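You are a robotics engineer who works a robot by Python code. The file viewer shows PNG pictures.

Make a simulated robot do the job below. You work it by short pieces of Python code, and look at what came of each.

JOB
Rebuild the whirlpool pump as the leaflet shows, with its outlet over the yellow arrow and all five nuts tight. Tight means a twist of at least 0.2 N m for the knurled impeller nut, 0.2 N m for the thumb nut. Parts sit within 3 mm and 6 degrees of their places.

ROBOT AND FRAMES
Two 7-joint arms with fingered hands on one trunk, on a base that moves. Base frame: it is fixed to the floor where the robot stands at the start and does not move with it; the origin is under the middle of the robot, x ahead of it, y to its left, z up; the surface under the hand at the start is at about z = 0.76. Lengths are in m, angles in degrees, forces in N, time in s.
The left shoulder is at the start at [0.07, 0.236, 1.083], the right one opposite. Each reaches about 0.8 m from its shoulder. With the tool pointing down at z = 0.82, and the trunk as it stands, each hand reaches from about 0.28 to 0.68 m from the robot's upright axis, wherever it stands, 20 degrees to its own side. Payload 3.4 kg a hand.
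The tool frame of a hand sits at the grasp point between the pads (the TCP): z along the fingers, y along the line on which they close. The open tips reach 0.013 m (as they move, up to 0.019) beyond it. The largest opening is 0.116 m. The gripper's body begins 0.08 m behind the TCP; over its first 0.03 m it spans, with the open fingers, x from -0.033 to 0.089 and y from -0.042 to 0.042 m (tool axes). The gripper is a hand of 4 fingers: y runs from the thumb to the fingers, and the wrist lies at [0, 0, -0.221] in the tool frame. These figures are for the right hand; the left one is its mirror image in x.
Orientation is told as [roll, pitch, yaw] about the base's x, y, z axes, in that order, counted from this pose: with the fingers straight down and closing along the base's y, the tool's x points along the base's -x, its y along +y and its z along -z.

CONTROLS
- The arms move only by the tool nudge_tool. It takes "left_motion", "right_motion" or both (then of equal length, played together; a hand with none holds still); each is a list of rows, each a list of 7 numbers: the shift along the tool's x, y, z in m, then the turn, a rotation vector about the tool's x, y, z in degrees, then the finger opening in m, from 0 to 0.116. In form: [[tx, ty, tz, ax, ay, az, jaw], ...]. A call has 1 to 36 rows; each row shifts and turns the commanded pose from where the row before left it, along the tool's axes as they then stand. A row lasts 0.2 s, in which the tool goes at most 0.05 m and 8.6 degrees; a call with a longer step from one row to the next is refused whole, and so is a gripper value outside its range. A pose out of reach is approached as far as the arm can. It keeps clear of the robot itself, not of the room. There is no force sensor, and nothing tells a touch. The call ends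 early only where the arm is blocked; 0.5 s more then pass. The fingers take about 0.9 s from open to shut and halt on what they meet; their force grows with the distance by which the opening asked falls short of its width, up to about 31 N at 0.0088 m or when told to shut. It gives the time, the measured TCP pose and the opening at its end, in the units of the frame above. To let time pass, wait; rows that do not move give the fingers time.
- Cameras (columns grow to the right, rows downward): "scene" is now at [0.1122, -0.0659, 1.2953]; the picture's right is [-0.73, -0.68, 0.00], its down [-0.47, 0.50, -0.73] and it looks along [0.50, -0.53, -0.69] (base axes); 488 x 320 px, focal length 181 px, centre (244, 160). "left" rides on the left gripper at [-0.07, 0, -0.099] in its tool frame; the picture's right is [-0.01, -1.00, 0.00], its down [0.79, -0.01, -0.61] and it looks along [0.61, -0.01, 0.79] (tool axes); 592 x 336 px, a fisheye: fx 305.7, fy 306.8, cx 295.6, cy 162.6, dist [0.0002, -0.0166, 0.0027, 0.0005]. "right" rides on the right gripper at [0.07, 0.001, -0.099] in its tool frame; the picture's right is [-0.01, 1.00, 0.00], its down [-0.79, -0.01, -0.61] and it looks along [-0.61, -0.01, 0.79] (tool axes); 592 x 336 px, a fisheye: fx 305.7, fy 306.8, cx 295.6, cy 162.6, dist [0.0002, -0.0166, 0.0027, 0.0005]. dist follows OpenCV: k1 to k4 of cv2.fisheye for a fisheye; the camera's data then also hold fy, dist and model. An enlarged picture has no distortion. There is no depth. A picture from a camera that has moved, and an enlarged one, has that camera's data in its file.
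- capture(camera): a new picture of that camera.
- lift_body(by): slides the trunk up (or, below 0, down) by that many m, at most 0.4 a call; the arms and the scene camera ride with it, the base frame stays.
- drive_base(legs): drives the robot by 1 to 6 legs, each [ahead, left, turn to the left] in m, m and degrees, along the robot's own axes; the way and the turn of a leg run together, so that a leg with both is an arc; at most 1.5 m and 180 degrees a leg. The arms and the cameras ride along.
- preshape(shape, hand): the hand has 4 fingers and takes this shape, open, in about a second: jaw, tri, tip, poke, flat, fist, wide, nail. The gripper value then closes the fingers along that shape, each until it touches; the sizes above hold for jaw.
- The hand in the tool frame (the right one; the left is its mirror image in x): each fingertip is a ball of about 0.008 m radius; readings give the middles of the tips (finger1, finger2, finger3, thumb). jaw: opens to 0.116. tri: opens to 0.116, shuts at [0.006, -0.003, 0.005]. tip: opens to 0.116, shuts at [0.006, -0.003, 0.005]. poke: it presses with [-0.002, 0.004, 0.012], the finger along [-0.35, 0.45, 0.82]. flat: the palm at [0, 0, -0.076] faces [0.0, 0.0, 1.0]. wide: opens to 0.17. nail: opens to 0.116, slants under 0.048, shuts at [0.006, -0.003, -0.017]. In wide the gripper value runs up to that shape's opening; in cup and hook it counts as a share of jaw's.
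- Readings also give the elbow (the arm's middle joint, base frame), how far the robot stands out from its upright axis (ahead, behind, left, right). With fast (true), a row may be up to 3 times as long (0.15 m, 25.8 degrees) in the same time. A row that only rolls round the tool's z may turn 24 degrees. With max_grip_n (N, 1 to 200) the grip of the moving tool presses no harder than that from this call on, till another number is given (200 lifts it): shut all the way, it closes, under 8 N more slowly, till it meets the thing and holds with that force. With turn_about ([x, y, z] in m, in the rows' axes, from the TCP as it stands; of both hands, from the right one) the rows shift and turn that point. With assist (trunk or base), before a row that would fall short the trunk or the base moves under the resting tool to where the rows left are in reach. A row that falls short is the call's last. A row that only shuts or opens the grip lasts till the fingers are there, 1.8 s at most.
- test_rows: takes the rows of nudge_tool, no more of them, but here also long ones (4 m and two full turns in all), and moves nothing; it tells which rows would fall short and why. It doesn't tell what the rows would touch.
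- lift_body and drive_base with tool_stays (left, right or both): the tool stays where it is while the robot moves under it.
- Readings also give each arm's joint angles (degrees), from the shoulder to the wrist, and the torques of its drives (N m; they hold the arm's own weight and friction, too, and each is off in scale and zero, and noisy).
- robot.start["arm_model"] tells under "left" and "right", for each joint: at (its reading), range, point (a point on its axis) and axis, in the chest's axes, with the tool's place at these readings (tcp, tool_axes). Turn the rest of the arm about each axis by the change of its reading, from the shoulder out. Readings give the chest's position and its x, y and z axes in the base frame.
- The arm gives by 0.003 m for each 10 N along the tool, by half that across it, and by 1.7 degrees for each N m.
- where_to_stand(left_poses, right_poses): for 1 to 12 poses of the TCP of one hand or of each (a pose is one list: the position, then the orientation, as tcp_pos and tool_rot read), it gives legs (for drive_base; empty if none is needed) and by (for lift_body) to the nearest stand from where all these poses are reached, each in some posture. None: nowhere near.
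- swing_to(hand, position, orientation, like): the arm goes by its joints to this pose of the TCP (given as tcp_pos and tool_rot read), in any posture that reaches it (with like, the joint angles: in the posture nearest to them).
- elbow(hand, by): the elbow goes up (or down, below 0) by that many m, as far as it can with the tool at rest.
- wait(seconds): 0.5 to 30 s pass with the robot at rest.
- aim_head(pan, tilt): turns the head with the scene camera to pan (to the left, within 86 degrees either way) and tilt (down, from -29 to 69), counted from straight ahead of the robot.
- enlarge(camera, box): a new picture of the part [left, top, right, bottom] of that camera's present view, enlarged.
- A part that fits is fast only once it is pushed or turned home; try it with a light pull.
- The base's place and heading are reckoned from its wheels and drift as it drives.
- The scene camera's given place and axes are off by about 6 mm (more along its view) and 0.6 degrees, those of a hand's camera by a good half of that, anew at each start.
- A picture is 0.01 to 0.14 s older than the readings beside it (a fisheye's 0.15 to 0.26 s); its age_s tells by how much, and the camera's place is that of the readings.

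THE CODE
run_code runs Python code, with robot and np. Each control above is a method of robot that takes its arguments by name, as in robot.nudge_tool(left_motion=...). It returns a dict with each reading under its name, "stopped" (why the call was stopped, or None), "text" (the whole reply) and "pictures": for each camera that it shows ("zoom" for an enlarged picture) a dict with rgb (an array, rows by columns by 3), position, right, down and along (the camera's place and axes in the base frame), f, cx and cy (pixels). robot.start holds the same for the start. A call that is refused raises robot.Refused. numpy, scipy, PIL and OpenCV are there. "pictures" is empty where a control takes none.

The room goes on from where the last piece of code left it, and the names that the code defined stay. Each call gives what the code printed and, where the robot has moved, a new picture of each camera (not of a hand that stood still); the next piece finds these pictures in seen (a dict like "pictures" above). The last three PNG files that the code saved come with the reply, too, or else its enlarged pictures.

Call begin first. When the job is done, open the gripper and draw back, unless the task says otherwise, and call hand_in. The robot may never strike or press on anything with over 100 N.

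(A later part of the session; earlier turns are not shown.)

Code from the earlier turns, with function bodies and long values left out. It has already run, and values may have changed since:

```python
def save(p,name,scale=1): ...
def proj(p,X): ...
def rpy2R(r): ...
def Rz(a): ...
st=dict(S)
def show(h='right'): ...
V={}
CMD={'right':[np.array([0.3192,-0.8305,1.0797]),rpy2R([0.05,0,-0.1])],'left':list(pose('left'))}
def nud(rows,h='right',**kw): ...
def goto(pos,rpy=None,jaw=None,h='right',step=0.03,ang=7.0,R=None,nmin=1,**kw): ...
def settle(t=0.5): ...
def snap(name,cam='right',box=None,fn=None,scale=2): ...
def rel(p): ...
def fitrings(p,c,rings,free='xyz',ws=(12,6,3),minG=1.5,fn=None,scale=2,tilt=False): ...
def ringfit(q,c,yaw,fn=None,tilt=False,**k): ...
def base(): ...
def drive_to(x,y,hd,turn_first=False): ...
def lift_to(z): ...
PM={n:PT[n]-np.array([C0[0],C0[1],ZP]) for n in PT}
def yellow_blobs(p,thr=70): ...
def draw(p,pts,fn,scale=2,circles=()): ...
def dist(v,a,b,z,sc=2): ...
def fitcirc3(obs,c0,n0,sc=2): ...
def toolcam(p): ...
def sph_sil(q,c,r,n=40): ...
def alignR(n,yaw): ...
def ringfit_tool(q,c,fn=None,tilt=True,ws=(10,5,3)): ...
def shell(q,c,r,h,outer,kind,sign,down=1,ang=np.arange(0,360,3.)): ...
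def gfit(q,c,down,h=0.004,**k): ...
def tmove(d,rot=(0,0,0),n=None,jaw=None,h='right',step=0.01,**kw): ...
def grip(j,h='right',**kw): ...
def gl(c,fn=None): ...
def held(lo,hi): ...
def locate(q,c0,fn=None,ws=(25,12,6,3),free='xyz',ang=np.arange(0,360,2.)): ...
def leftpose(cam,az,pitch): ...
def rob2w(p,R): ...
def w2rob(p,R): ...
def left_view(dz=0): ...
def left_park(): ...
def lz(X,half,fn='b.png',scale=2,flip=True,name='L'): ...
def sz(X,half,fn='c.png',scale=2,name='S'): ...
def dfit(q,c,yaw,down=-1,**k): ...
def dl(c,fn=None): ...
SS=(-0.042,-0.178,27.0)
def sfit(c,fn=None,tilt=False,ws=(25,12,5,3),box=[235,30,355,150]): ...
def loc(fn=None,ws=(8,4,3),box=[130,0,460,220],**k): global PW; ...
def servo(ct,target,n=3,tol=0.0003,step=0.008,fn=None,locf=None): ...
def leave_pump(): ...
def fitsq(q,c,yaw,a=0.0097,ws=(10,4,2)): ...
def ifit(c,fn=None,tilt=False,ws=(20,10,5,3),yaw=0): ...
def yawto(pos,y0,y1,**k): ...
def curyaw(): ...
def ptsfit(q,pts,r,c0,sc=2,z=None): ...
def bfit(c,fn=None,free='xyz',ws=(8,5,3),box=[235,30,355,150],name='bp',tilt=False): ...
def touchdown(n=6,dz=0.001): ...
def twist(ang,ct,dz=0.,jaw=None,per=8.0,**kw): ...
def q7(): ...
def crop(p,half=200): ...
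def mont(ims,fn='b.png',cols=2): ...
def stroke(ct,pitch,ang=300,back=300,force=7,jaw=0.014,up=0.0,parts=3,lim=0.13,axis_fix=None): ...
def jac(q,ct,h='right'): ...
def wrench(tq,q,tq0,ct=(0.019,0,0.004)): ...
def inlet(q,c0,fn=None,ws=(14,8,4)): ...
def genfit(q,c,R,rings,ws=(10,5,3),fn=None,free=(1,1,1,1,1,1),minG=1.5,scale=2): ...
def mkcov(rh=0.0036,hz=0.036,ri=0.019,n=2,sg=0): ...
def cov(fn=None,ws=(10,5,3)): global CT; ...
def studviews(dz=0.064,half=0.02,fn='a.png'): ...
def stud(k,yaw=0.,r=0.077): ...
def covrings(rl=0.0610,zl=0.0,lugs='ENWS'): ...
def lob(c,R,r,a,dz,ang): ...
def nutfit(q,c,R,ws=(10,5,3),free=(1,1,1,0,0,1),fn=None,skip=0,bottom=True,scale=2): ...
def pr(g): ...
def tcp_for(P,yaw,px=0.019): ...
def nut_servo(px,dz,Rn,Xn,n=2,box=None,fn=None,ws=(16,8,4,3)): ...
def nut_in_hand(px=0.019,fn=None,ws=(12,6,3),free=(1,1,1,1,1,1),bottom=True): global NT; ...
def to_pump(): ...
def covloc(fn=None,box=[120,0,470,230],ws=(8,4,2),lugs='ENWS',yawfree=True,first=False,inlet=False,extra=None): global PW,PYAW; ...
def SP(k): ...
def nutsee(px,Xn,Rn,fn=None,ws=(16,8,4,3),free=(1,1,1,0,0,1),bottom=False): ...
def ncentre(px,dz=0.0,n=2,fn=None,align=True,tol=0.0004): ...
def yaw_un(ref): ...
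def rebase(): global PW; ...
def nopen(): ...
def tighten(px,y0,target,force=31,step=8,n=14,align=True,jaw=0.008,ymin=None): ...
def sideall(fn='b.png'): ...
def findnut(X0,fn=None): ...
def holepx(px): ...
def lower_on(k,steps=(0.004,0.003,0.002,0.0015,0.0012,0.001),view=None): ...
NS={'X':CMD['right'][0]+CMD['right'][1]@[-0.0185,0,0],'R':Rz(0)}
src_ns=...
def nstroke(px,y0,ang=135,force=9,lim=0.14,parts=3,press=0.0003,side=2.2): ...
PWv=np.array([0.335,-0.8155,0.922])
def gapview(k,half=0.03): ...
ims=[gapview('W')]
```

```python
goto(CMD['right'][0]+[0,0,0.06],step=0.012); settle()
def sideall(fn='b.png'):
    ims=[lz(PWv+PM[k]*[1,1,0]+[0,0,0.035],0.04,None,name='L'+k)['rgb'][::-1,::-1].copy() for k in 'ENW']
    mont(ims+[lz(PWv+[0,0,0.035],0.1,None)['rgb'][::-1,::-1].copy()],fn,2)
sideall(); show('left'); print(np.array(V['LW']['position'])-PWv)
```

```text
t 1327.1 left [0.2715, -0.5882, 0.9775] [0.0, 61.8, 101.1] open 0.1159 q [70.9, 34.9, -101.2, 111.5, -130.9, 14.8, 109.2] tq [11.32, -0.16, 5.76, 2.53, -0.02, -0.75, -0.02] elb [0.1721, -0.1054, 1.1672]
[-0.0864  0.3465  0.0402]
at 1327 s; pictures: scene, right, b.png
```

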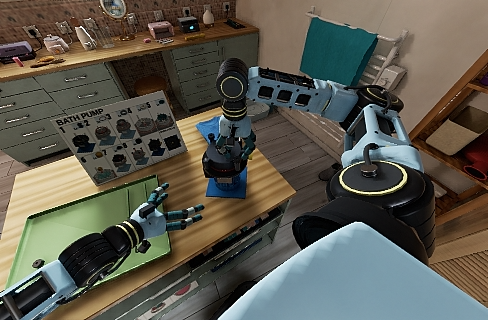

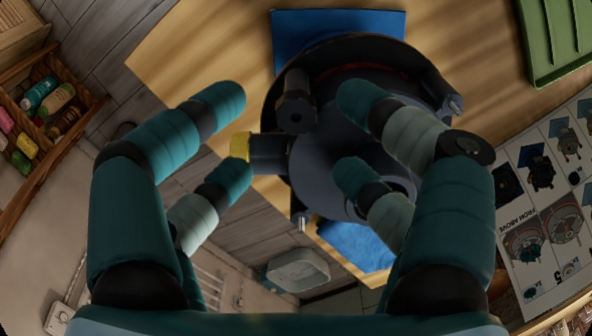

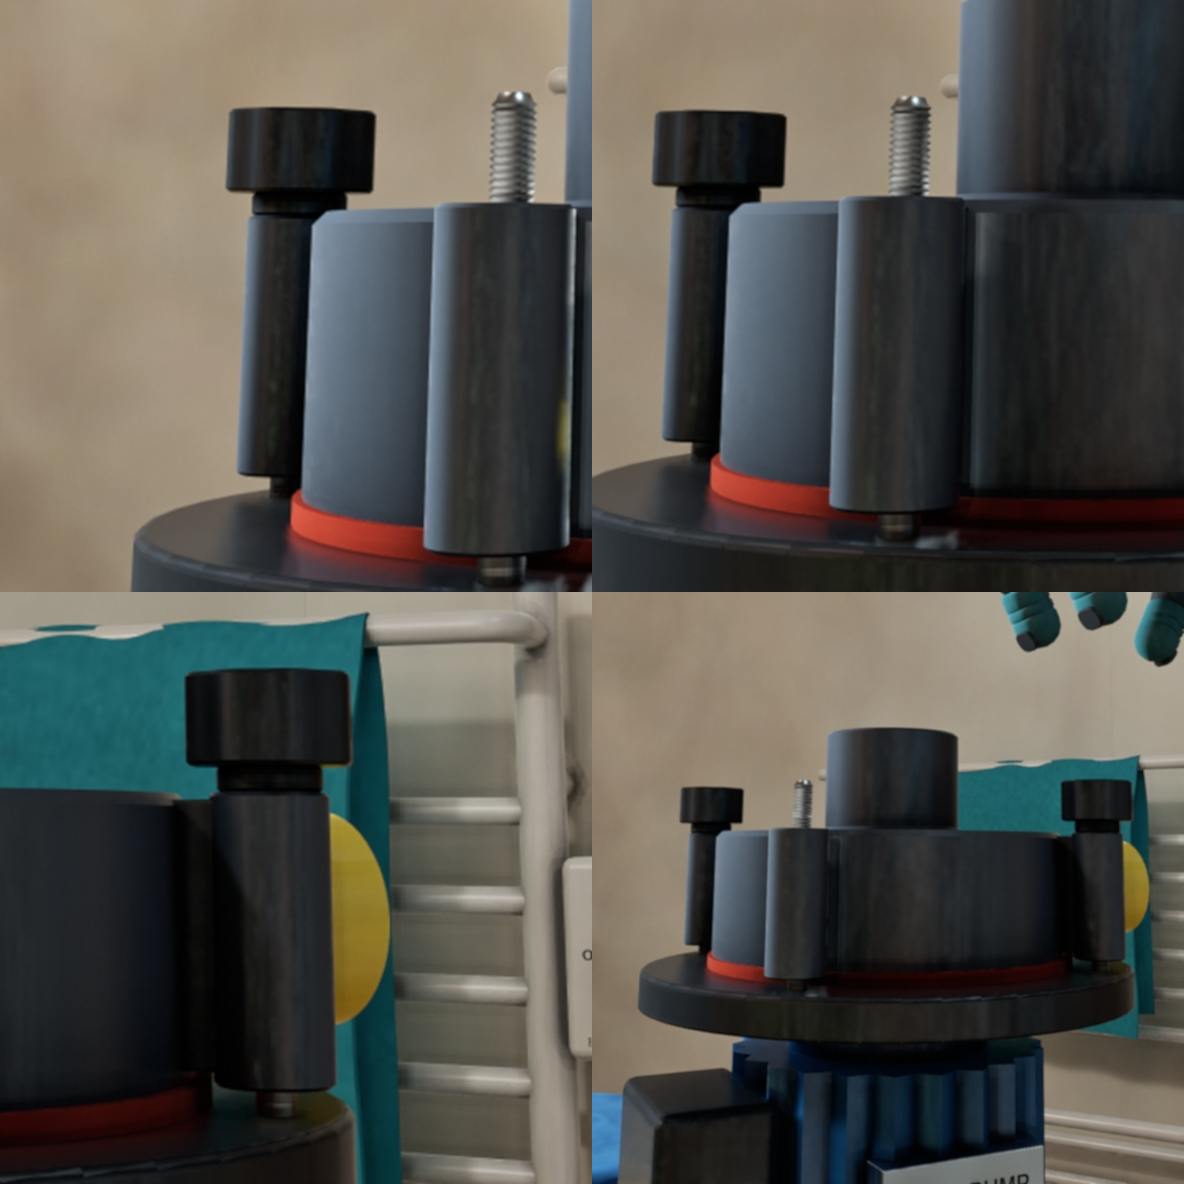

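```python
def to_tray(S,N,yaw,px):
    goto(CMD['right'][0]*[1,1,0]+[0,0,max(1.07,CMD['right'][0][2])]); goto([0.35,-0.80,1.09],-35,jaw=0.05); left_park()
    drive_to(*S); show('right')
    t=tcp_for(N,yaw,px)*[1,1,0]; goto(t+[0,0,st['chest position'][2]-0.16],yaw,step=0.025); lift_to(1.09)
    goto(t+[0,0,0.845]-(Rz(yaw)@[0.02,0,0] if px>0 else 0),yaw,step=0.02); settle(); show('right')
NB=np.array([0.556,-0.162,0.784])
to_tray(SS,NB,0,-0.019)
X,ph=findnut(NB,'a.png')
```

```text
base [-0.0414 -0.1775 27.4   ]
t 1335.7 right [0.5497, -0.2219, 1.0899] [0.1, -0.1, -5.0] open 0.0494 q [79.1, 55.6, -63.0, 91.3, 83.8, -107.8, -24.3] tq [11.02, 0.9, 6.11, -0.41, 0.0, 0.04, -0.03] elb [0.3793, -0.4615, 1.224]
t 1341.6 right [0.5369, -0.161, 0.8442] [0.2, 0.1, 0.3] open 0.0494 q [70.4, 47.5, -67.2, 89.6, 76.8, -97.5, -24.4] tq [11.86, 1.87, 6.06, 0.23, 0.01, 0.04, -0.03] elb [0.3863, -0.4279, 1.031]
{'c': array([ 0.0215,  0.0009, -0.0634]), 'rpy': array([ 0.  ,  0.  , 13.07]), 'n': [81, 60, 34], 'med': 0.25}
nut at [ 0.5585 -0.1611  0.7816]
at 1342 s; pictures: scene, right, left, a.png
```

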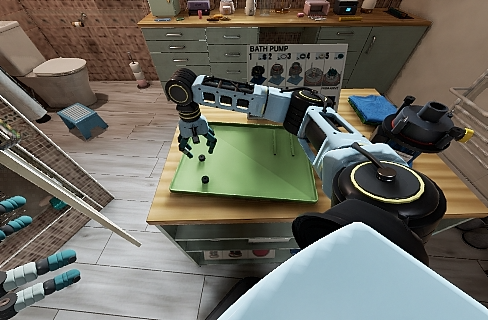

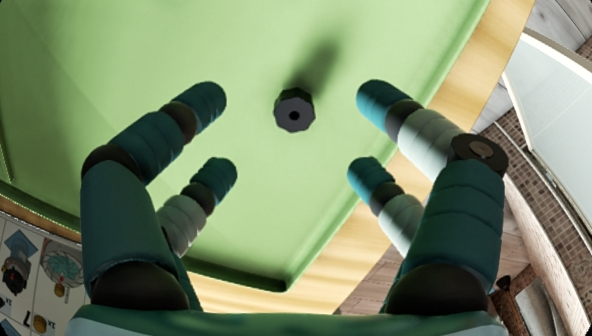

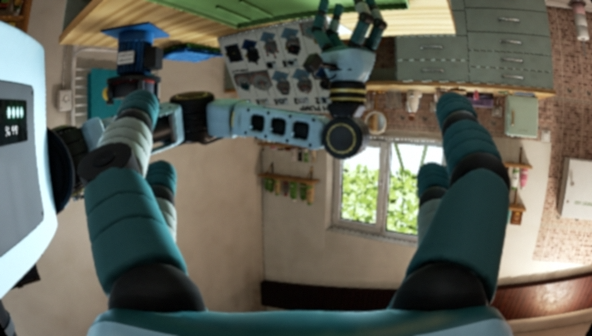

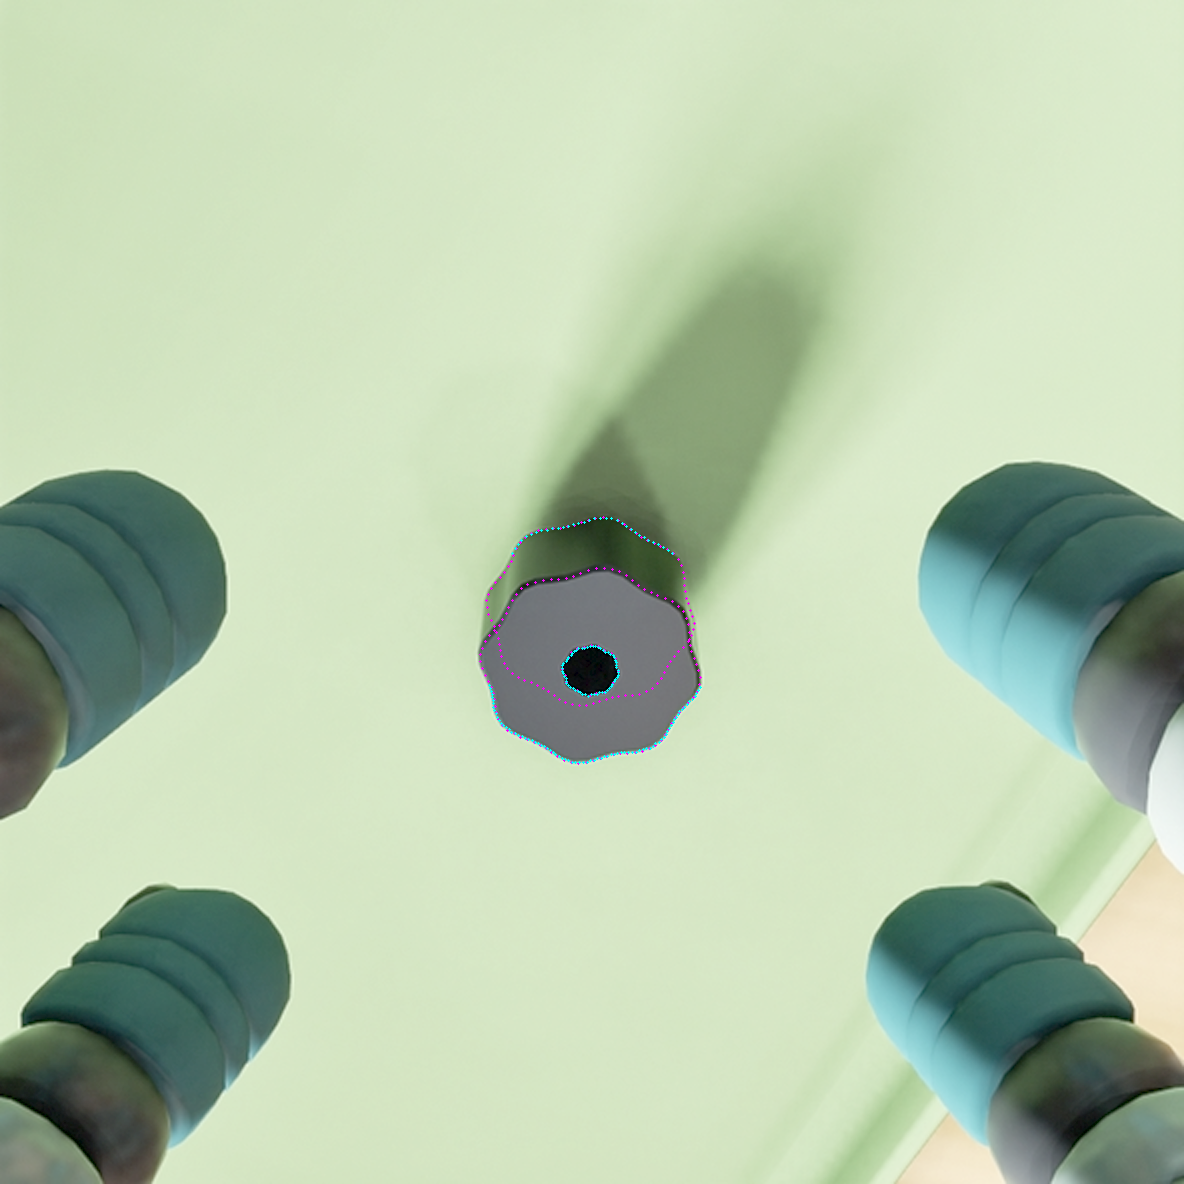

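```python
def pick(X,yaw,px):
    Xn=np.array([X[0],X[1],0.783])
    goto(tcp_for(Xn,yaw,px)+[0,0,0.022],yaw,jaw=0.036,step=0.012); settle()
    q=rel(snap('nn',box=[225,85,365,225] if px<0 else [225,10,365,150])); g=nutfit(q,Xn-CMD['right'][0],Rz(yaw),ws=(20,10,5,3)); pr(g); Xn=g['c']+CMD['right'][0]
    assert g['med']<0.8 and g['n'][0]>50 and abs(Xn[2]-0.783)<0.004
    goto(tcp_for(Xn,yaw,px)+[0,0,0.001],step=0.007); settle()
    Xn,Rn=nut_servo(px,-0.001,g['R'],Xn,n=3)
    grip(0.02,max_grip_n=6); settle(1.0); holepx(px)
    goto(CMD['right'][0]+[0,0,0.035],step=0.007); settle(); print(st['right_fingertips'],st['right_opening']); holepx(px)
    save(V['nh'],'a.png',1)
pick(X,13,-0.019)
```

```text
{'c': array([ 0.0176,  0.0058, -0.0229]), 'rpy': array([ 0.  ,  0.  , 13.21]), 'n': [81, 60, 28], 'med': 0.47}
 e [ 0.61  0.11 -1.78] rel yaw 0.4 [80, 60, 30] 0.29 [11.75, 1.69, 5.93]
 e [-0.14 -0.45 -0.14] rel yaw 0.3 [81, 60, 29] 0.47 [11.27, 2.09, 6.03]
 e [-0.64  0.02  0.48] rel yaw 0.3 [81, 60, 32] 0.49 [11.83, 1.7, 5.81]
 e [-0.14  0.19  0.06] rel yaw 0.4 [81, 60, 29] 0.45 [11.8, 1.57, 6.18]
opening 0.0193 [[0.0189, 0.0183, 0.0055], [-0.019, 0.0192, 0.0045], [-0.0189, -0.0202, 0.0062], [0.0177, -0.0178, 0.0051]]
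hole [-19.1   0.2  -0.5] 3150
[[0.0189, 0.0183, 0.0055], [-0.0186, 0.0178, 0.0047], [-0.0192, -0.0185, 0.0049], [0.0177, -0.0178, 0.0051]] 0.0189
hole [-18.6  -0.2  -0.5] 3161
at 1353 s; pictures: scene, right, a.png
```

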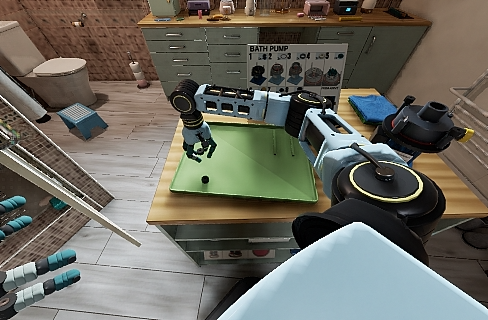

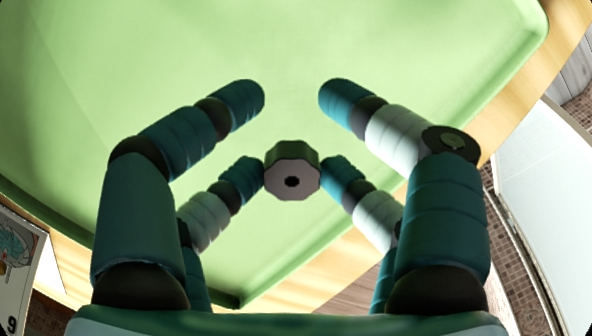

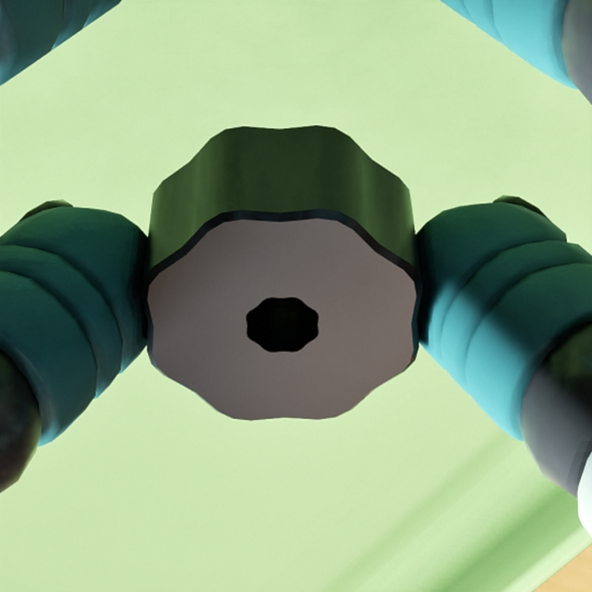

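```python
to_pump(); holepx(-0.019)
PW=PWv.copy(); g=covloc('c.png',first=True,lugs='NS',inlet=True); PWv=PW.copy()
goto(tcp_for(SP('N'),-100,-0.019)+[0,0,0.08],-100,step=0.02)
goto(tcp_for(SP('N'),-160,-0.019)+[0,0,0.06],-160,step=0.02)
left_view()
c=holepx(-0.019)
goto(SP('N')-rpy2R([0,0,-160])@[c[0],c[1],0]+[0,0,0.018+0.005],-160,step=0.01); settle(); show('right'); c=holepx(-0.019)
snap('nh',box=[245,90,345,200],fn='a.png',scale=1)
lz(SP('N')+[0,0,0.003],0.024,'b.png',scale=1)
print(proj(toolcam(V['nh']),[c,c+[0,0,0.034]]))
```

```text
base [-0.1385 -0.4586 -3.4   ]
t 1371.7 right [0.3651, -0.7426, 1.0839] [0.1, 0.0, -33.4] open 0.0198 q [81.9, 46.5, -66.8, 88.3, 83.7, -106.8, -20.3] tq [12.08, 0.6, 6.11, -0.22, 0.0, 0.05, -0.04] elb [0.1086, -0.8932, 1.2202]
hole [-18.6   0.2  -0.5] 3222
PW [ 0.3386 -0.8147  0.923 ] yaw 0.83 [42, 35, 130, 104] 0.27
hole [-18.7   0.2  -0.5] 3187
t 1383.2 right [0.366, -0.7322, 1.0061] [-0.3, 0.1, -159.8] open 0.019 q [72.1, 46.4, -67.2, 90.5, 77.6, -99.1, 107.0] tq [11.87, 1.14, 5.99, 0.39, 0.01, 0.06, -0.02] elb [0.1058, -0.893, 1.1828]
hole [-18.2  -0.2  -0.5] 3165
[[280.2    488.9426]
 [284.0994 262.2122]]
at 1383 s; pictures: scene, right, left, c.png, a.png, b.png
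```

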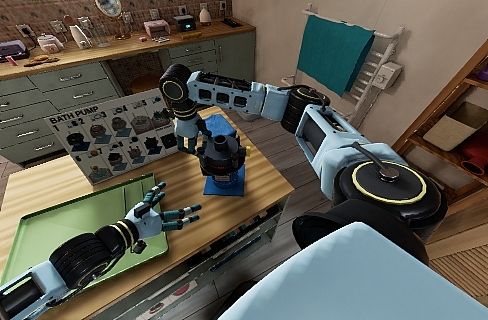

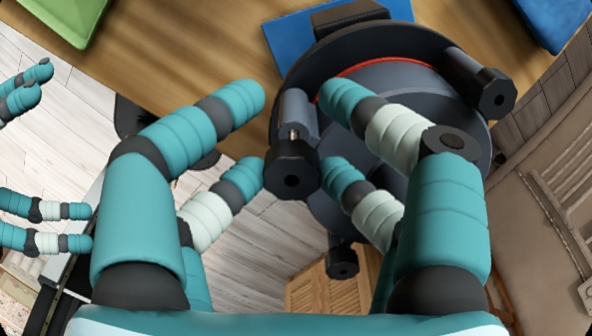

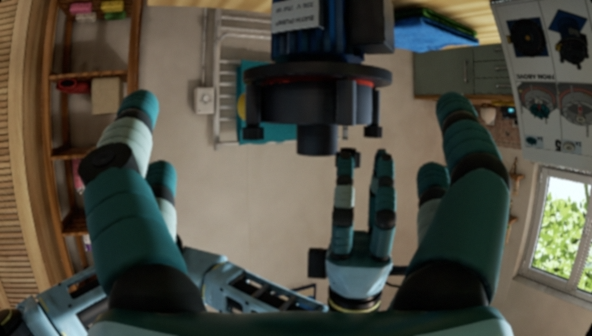

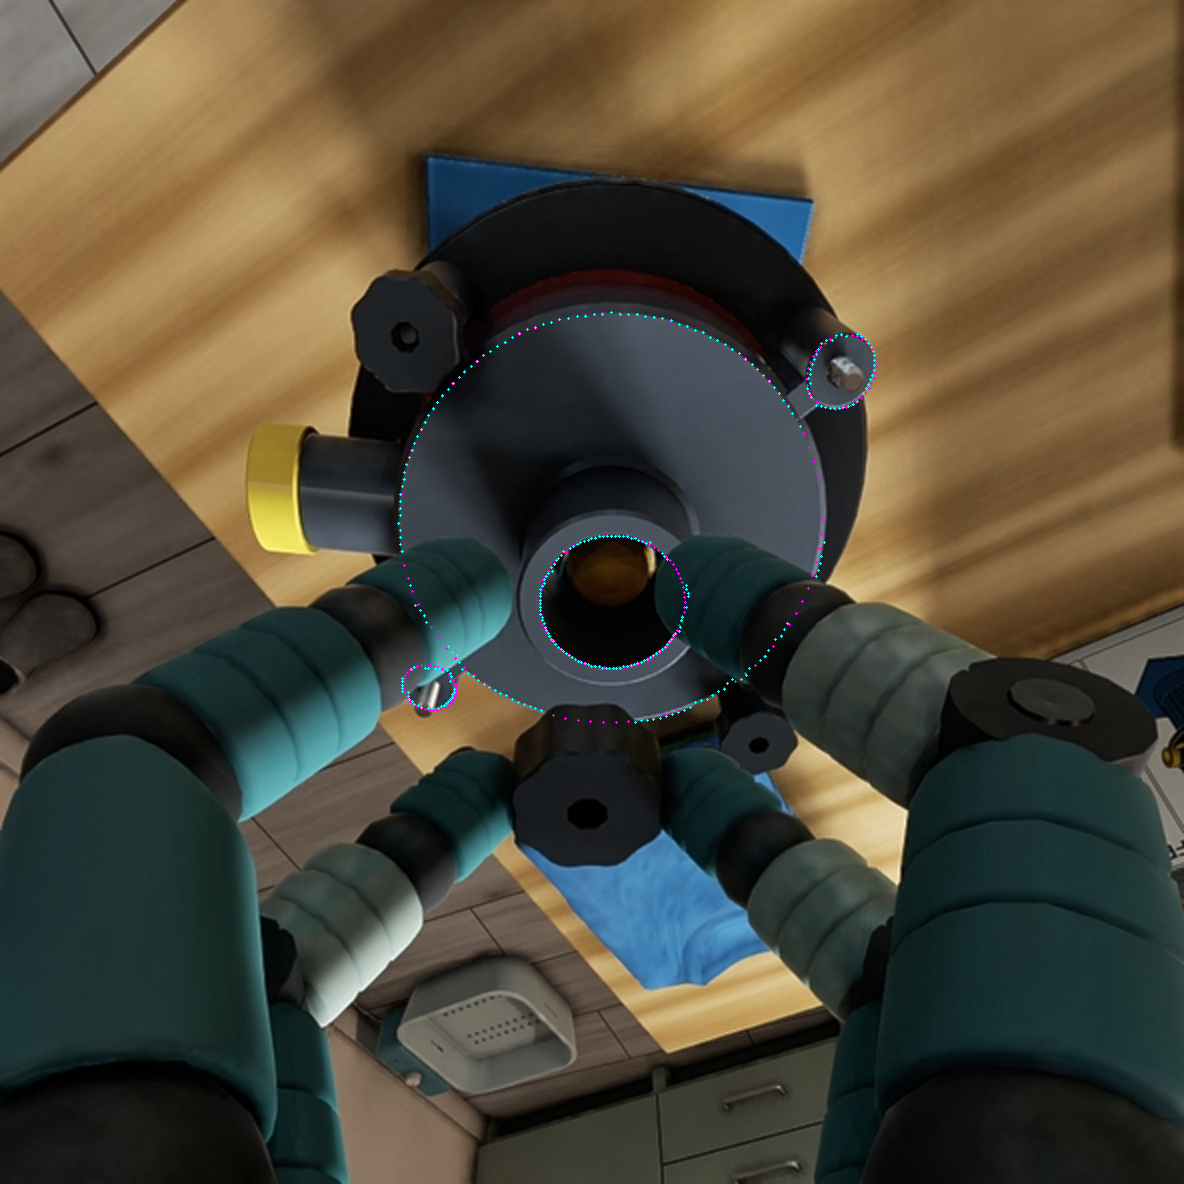

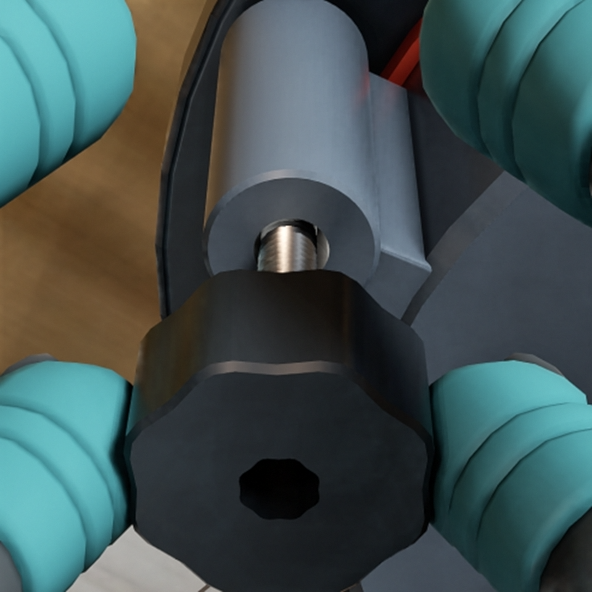

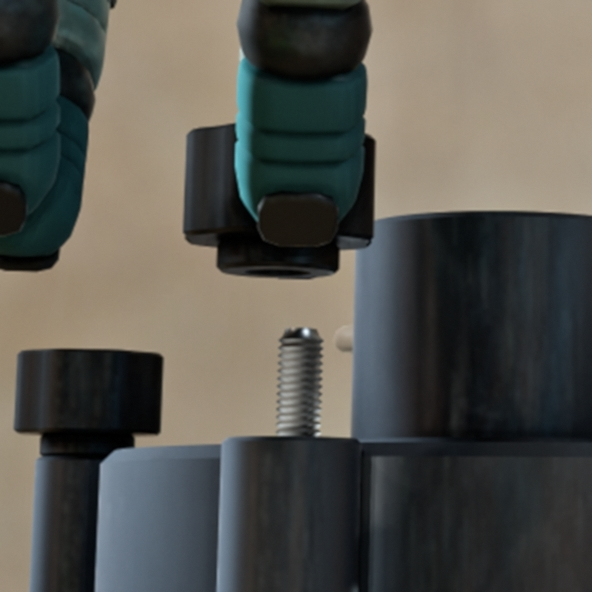

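```python
def az(a): return np.array([np.cos(np.radians(a)),np.sin(np.radians(a)),0])
goto(CMD['right'][0]+0.0031*az(198)+0.0004*az(-70)-[0,0,0.0055],step=0.003); settle(); c=holepx(-0.019)
snap('nh',box=[245,90,345,200],fn='a.png',scale=1)
lz(SP('N')+[0,0,0.003],0.024,'b.png',scale=1)
print(proj(toolcam(V['nh']),[c,c+[0,0,0.034]]))
```

```text
hole [-18.6   0.   -0.5] 3195
[[283.2885 492.2776]
 [286.6602 265.2972]]
at 1385 s; pictures: scene, right, a.png, b.png
```

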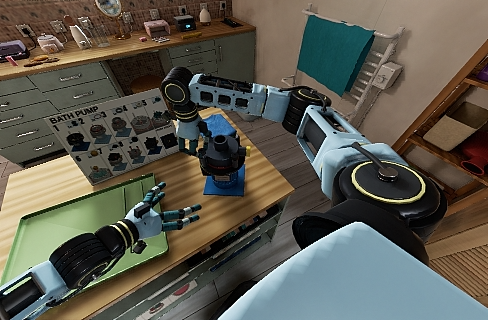

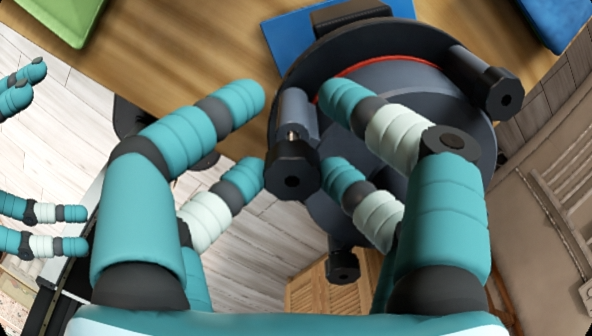

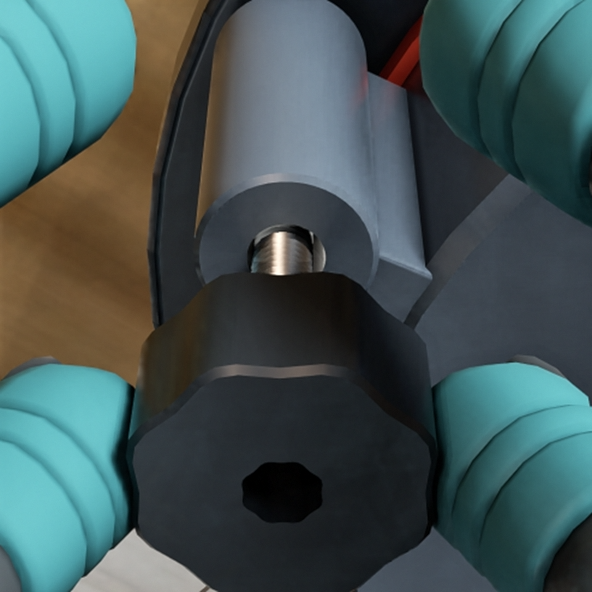

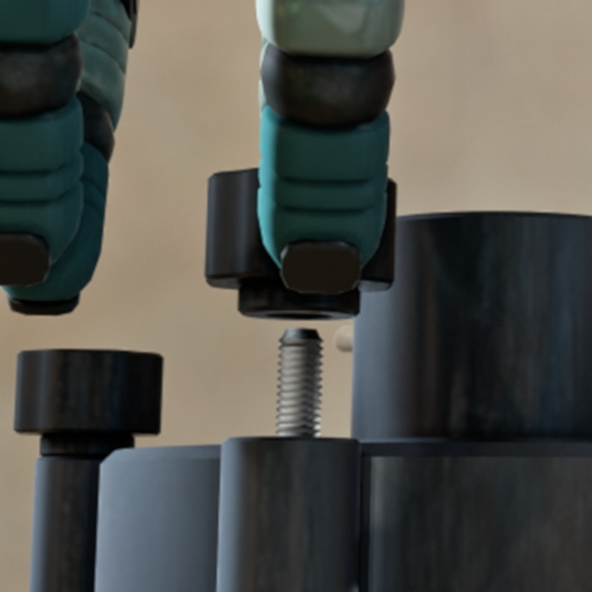

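```python
goto(CMD['right'][0]+0.0002*az(198)-0.0002*az(-70))
lower_on('N',steps=(0.004,0.003,0.0025,0.0015,0.0012,0.001))
NS={'X':CMD['right'][0]+CMD['right'][1]@[-0.0185,0,0],'R':Rz(-160)}
```

```text
0.004 [11.8, 1.16, 6.06, 0.28, -0.01, 0.11, 0.04] [-0.0002 -0.0005 -0.0014] 0.0183
0.007 [11.87, 1.47, 6.1, 0.37, -0.01, 0.12, -0.02] [0.0006 0.0003 0.0002] 0.0186
0.0095 [12.07, 1.12, 6.26, 0.66, 0.11, 0.18, 0.01] [-0.0009  0.0006 -0.0016] 0.0196
0.011 [11.22, 1.37, 5.84, 0.54, 0.16, 0.13, -0.04] [-0.001   0.0007 -0.0004] 0.0187
0.0122 [11.45, 0.09, 6.1, 0.37, 0.12, 0.22, -0.06] [-0.0002  0.0003  0.0003] 0.0194
0.0132 [11.4, 0.43, 6.01, 0.33, 0.14, 0.27, -0.02] [-0.0002  0.0007 -0.0003] 0.0191
at 1393 s; pictures: scene, right, b.png
```

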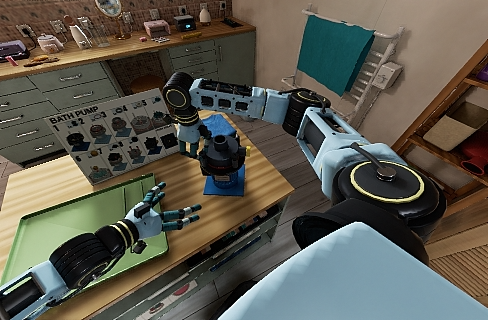

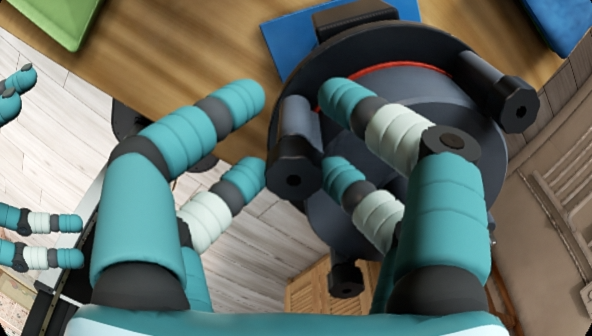

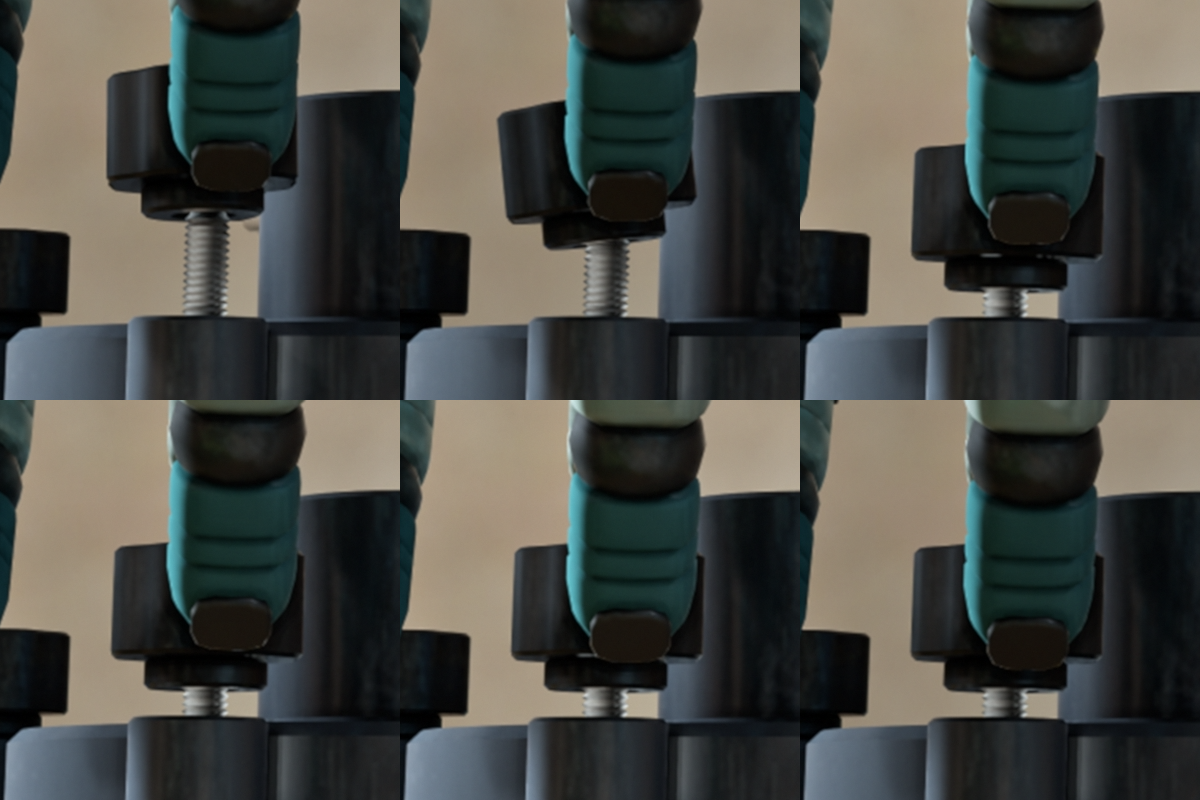

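```python
nopen(); NS['X']=NS['X']+[0,0,0.002]
ph=ncentre(-0.019,fn='c.png',n=2)
twist(-65,[-0.019,0]); settle()
ims=[]
for i in range(9):
    s=nstroke(-0.019,-29); settle(); ims.append(gapview('N'))
    if s: break
mont(ims,'b.png',3); print(st['chest position'],st['right_joint angles'])
```

```text
e [ 1.6 -0.4  1.6] ph 0.8 [71, 50] 0.48
   e [0.4 0.4 0.4] ph 1.3 [81, 50] 0.48
   e [ 0.1 -0.7 -0.2] ph 1.1 [81, 50] 0.43
   e [ 2.4  0.  -1. ] ph 5.4 [78, 60] 0.46
   e [ 0.2 -0.1  0. ] ph 5.4 [79, 60] 0.47
stroke 135.0 [[-0.1, 0.6, -0.08], [-0.62, 1.1, -0.03], [-1.13, 0.86, 0.0]] 
   e [-0.6  1.1  0.4] ph 8.8 [78, 60] 0.58
   e [ 0.2 -0.6  0.2] ph 8.9 [79, 60] 0.44
stroke 135.0 [[-0.29, 0.51, -0.08], [-0.58, 1.09, -0.02], [-1.06, 0.78, -0.02]] 
   e [-0.   0.2 -0.8] ph 11.9 [80, 60] 0.49
stroke 135.0 [[-0.04, 0.23, -0.04], [-0.92, 1.05, -0.12], [-1.26, 0.8, -0.05]] 
   e [-1.3  0.8  0.1] ph 9.5 [79, 60] 0.5
   e [-0.2  0.6 -0.4] ph 9.5 [77, 60] 0.49
stroke 135.0 [[0.21, 0.12, 0.02], [-0.46, 1.03, -0.02], [-1.08, 0.94, -0.08]] 
   e [-0.9  1.  -0.1] ph 12.1 [79, 60] 0.55
   e [ 0.3 -0.2 -0.9] ph 12.3 [77, 60] 0.51
stroke 135.0 [[0.05, 0.1, 0.01], [-0.31, 0.53, 0.02], [-0.82, 0.51, -0.03]] 
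   e [ 0.5  0.6 -0.1] ph 14.3 [79, 60] 0.54
   e [-0.   0.6  0.5] ph 14.5 [79, 60] 0.51
stroke 135.0 [[-0.08, 0.54, -0.08], [-0.65, 0.99, -0.06], [-1.41, 1.21, -0.03]] 
   e [-1.   0.5 -0.9] ph 11.7 [75, 60] 0.55
   e [0.3 1.1 0.7] ph 11.8 [76, 60] 0.49
stroke 135.0 [[-0.02, 0.06, -0.01], [-0.55, 0.83, -0.03], [-1.29, 0.88, -0.02]] 
   e [-0.6  2.   0.1] ph 12.5 [80, 60] 0.49
   e [ 0.5 -0.7  0.5] ph 12.6 [77, 60] 0.5
stroke 135.0 [[-0.16, 0.54, 0.02], [-0.48, 0.87, -0.04], [-0.7, 0.69, -0.07]] 
   e [-0.6  0.3  0.3] ph 14.8 [74, 60] 0.54
   e [0.4 0.  0.1] ph 14.5 [78, 58] 0.57
stroke 135.0 [[0.2, 0.1, 0.02], [-0.44, 0.53, 0.02], [-1.0, 0.83, -0.01]] 
[-0.138, -0.4602, 1.2381] [70.8, 46.5, -68.8, 89.8, 76.7, -96.7, 110.9]
at 1540 s; pictures: scene, right, c.png, b.png
```

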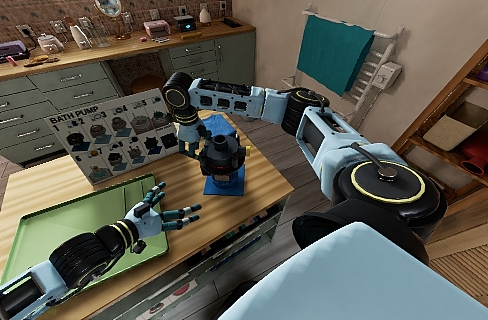

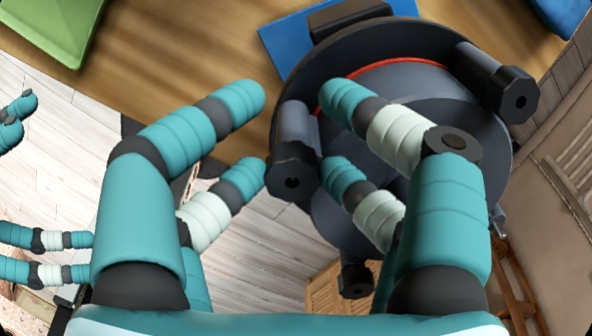

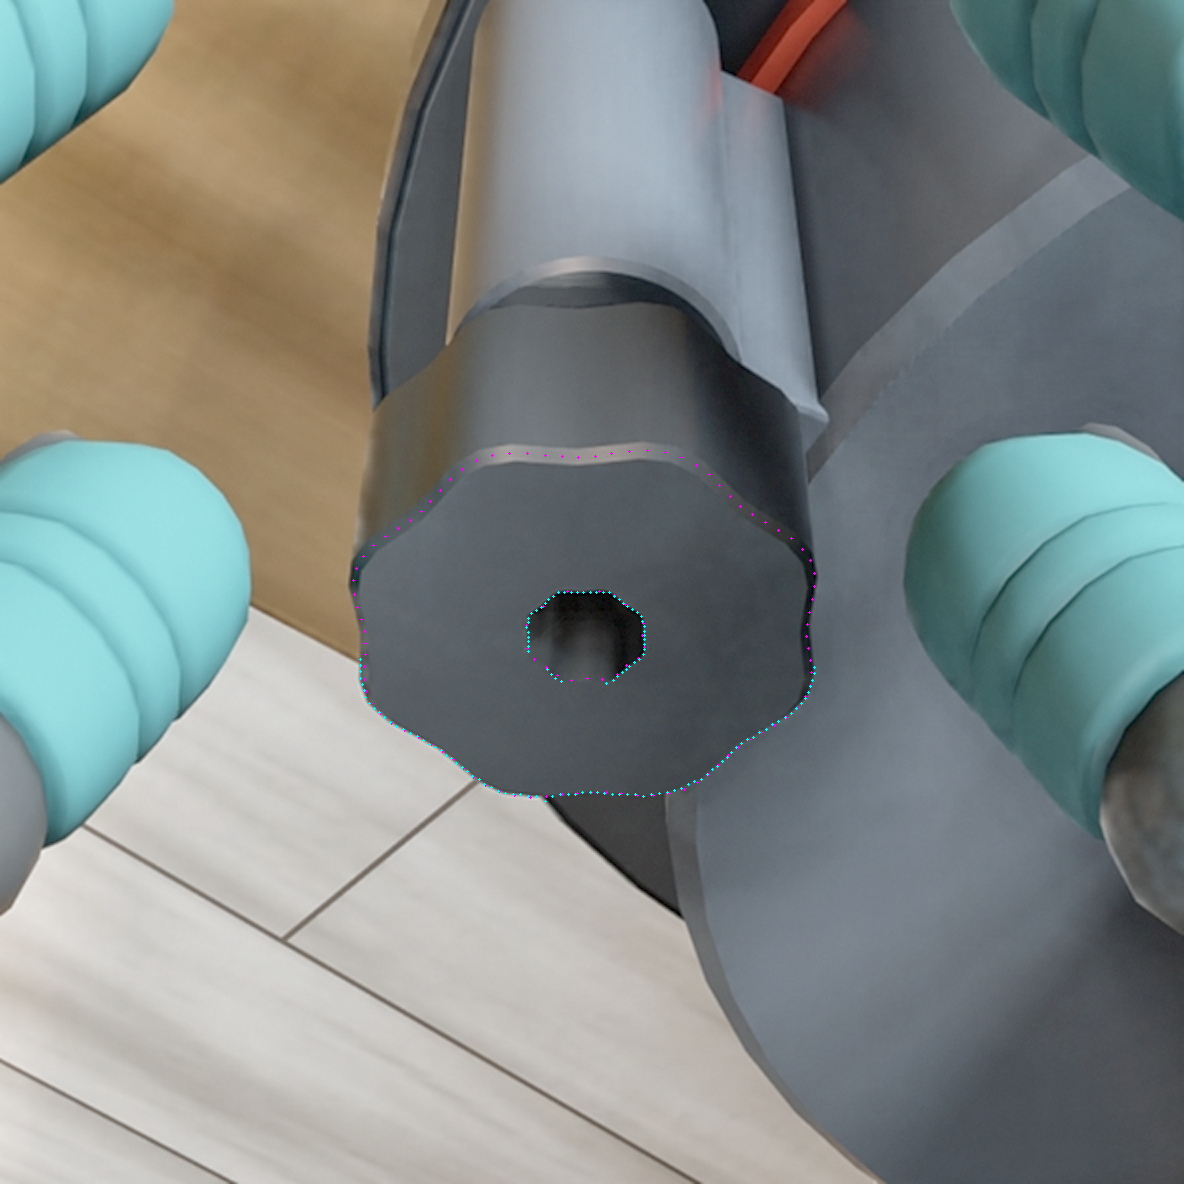

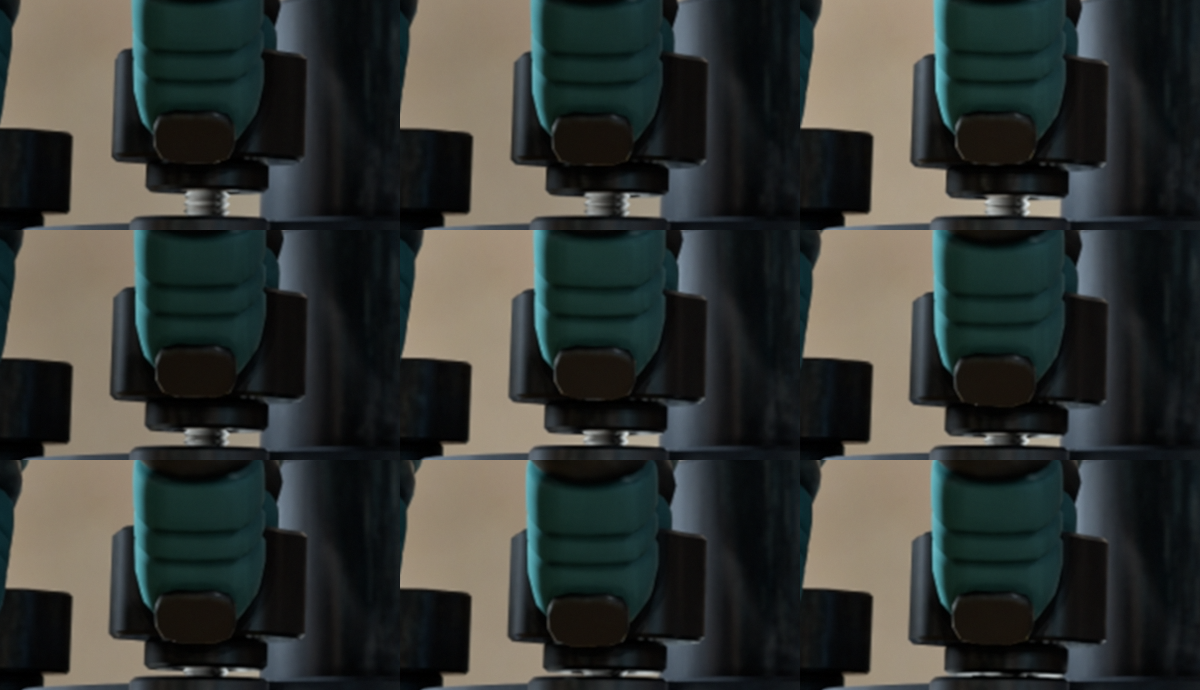

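```python
def gapview(k,half=0.03): return lz(PWv+stud(k,1.0)+[0,0,0.053],half,None)['rgb'][::-1,::-1][170:400,96:496].copy()
s=nstroke(-0.019,-29); nopen(); ims=[gapview('N')]
s=nstroke(-0.019,-70,ang=70); nopen(); ims.append(gapview('N'))
goto(CMD['right'][0]+[0,0,0.06],step=0.012); settle(); ims.append(gapview('N')); mont(ims,'b.png',3)
yawto(CMD['right'][0],yaw_un(-140),-60)
NA=np.array([0.459,-0.163,0.784])
to_tray(SS,NA,0,0.019)
X,ph=findnut(NA,'a.png')
```

```text
e [-0.   0.5 -0.1] ph 14.2 [79, 60] 0.5
stroke 135.0 [[-0.21, 0.31, -0.07], [-0.8, 0.87, -0.02], [-1.48, 0.89, -0.11]] 
   e [-0.6  0.4 -1.3] ph 10.1 [81, 57] 0.48
   e [-0.   0.2  0.5] ph 9.9 [81, 58] 0.55
stroke 70.0 [[-0.16, 0.53, -0.03], [-0.66, 0.78, 0.01], [-1.02, 1.05, 0.03]] 
base [-0.0428 -0.1855 27.2   ]
t 1582.2 right [0.5515, -0.2234, 1.0911] [0.0, -0.1, -4.8] open 0.0491 q [84.1, 55.6, -68.5, 90.3, 86.5, -106.3, -24.5] tq [11.09, -0.08, 6.1, -0.3, 0.0, 0.03, -0.01] elb [0.3795, -0.4663, 1.2258]
t 1588.9 right [0.4589, -0.1626, 0.8458] [0.0, 0.1, -0.1] open 0.0491 q [71.7, 53.5, -72.8, 108.8, 80.5, -95.5, -9.4] tq [10.13, 0.88, 6.28, 0.17, -0.04, 0.07, 0.0] elb [0.3796, -0.4595, 1.0444]
{'c': array([ 0.0013,  0.0088, -0.0645]), 'rpy': array([ 0.  ,  0.  , -9.94]), 'n': [81, 60, 31], 'med': 0.25}
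nut at [ 0.4593 -0.1542  0.7805]
at 1589 s; pictures: scene, right, left, b.png, a.png
```

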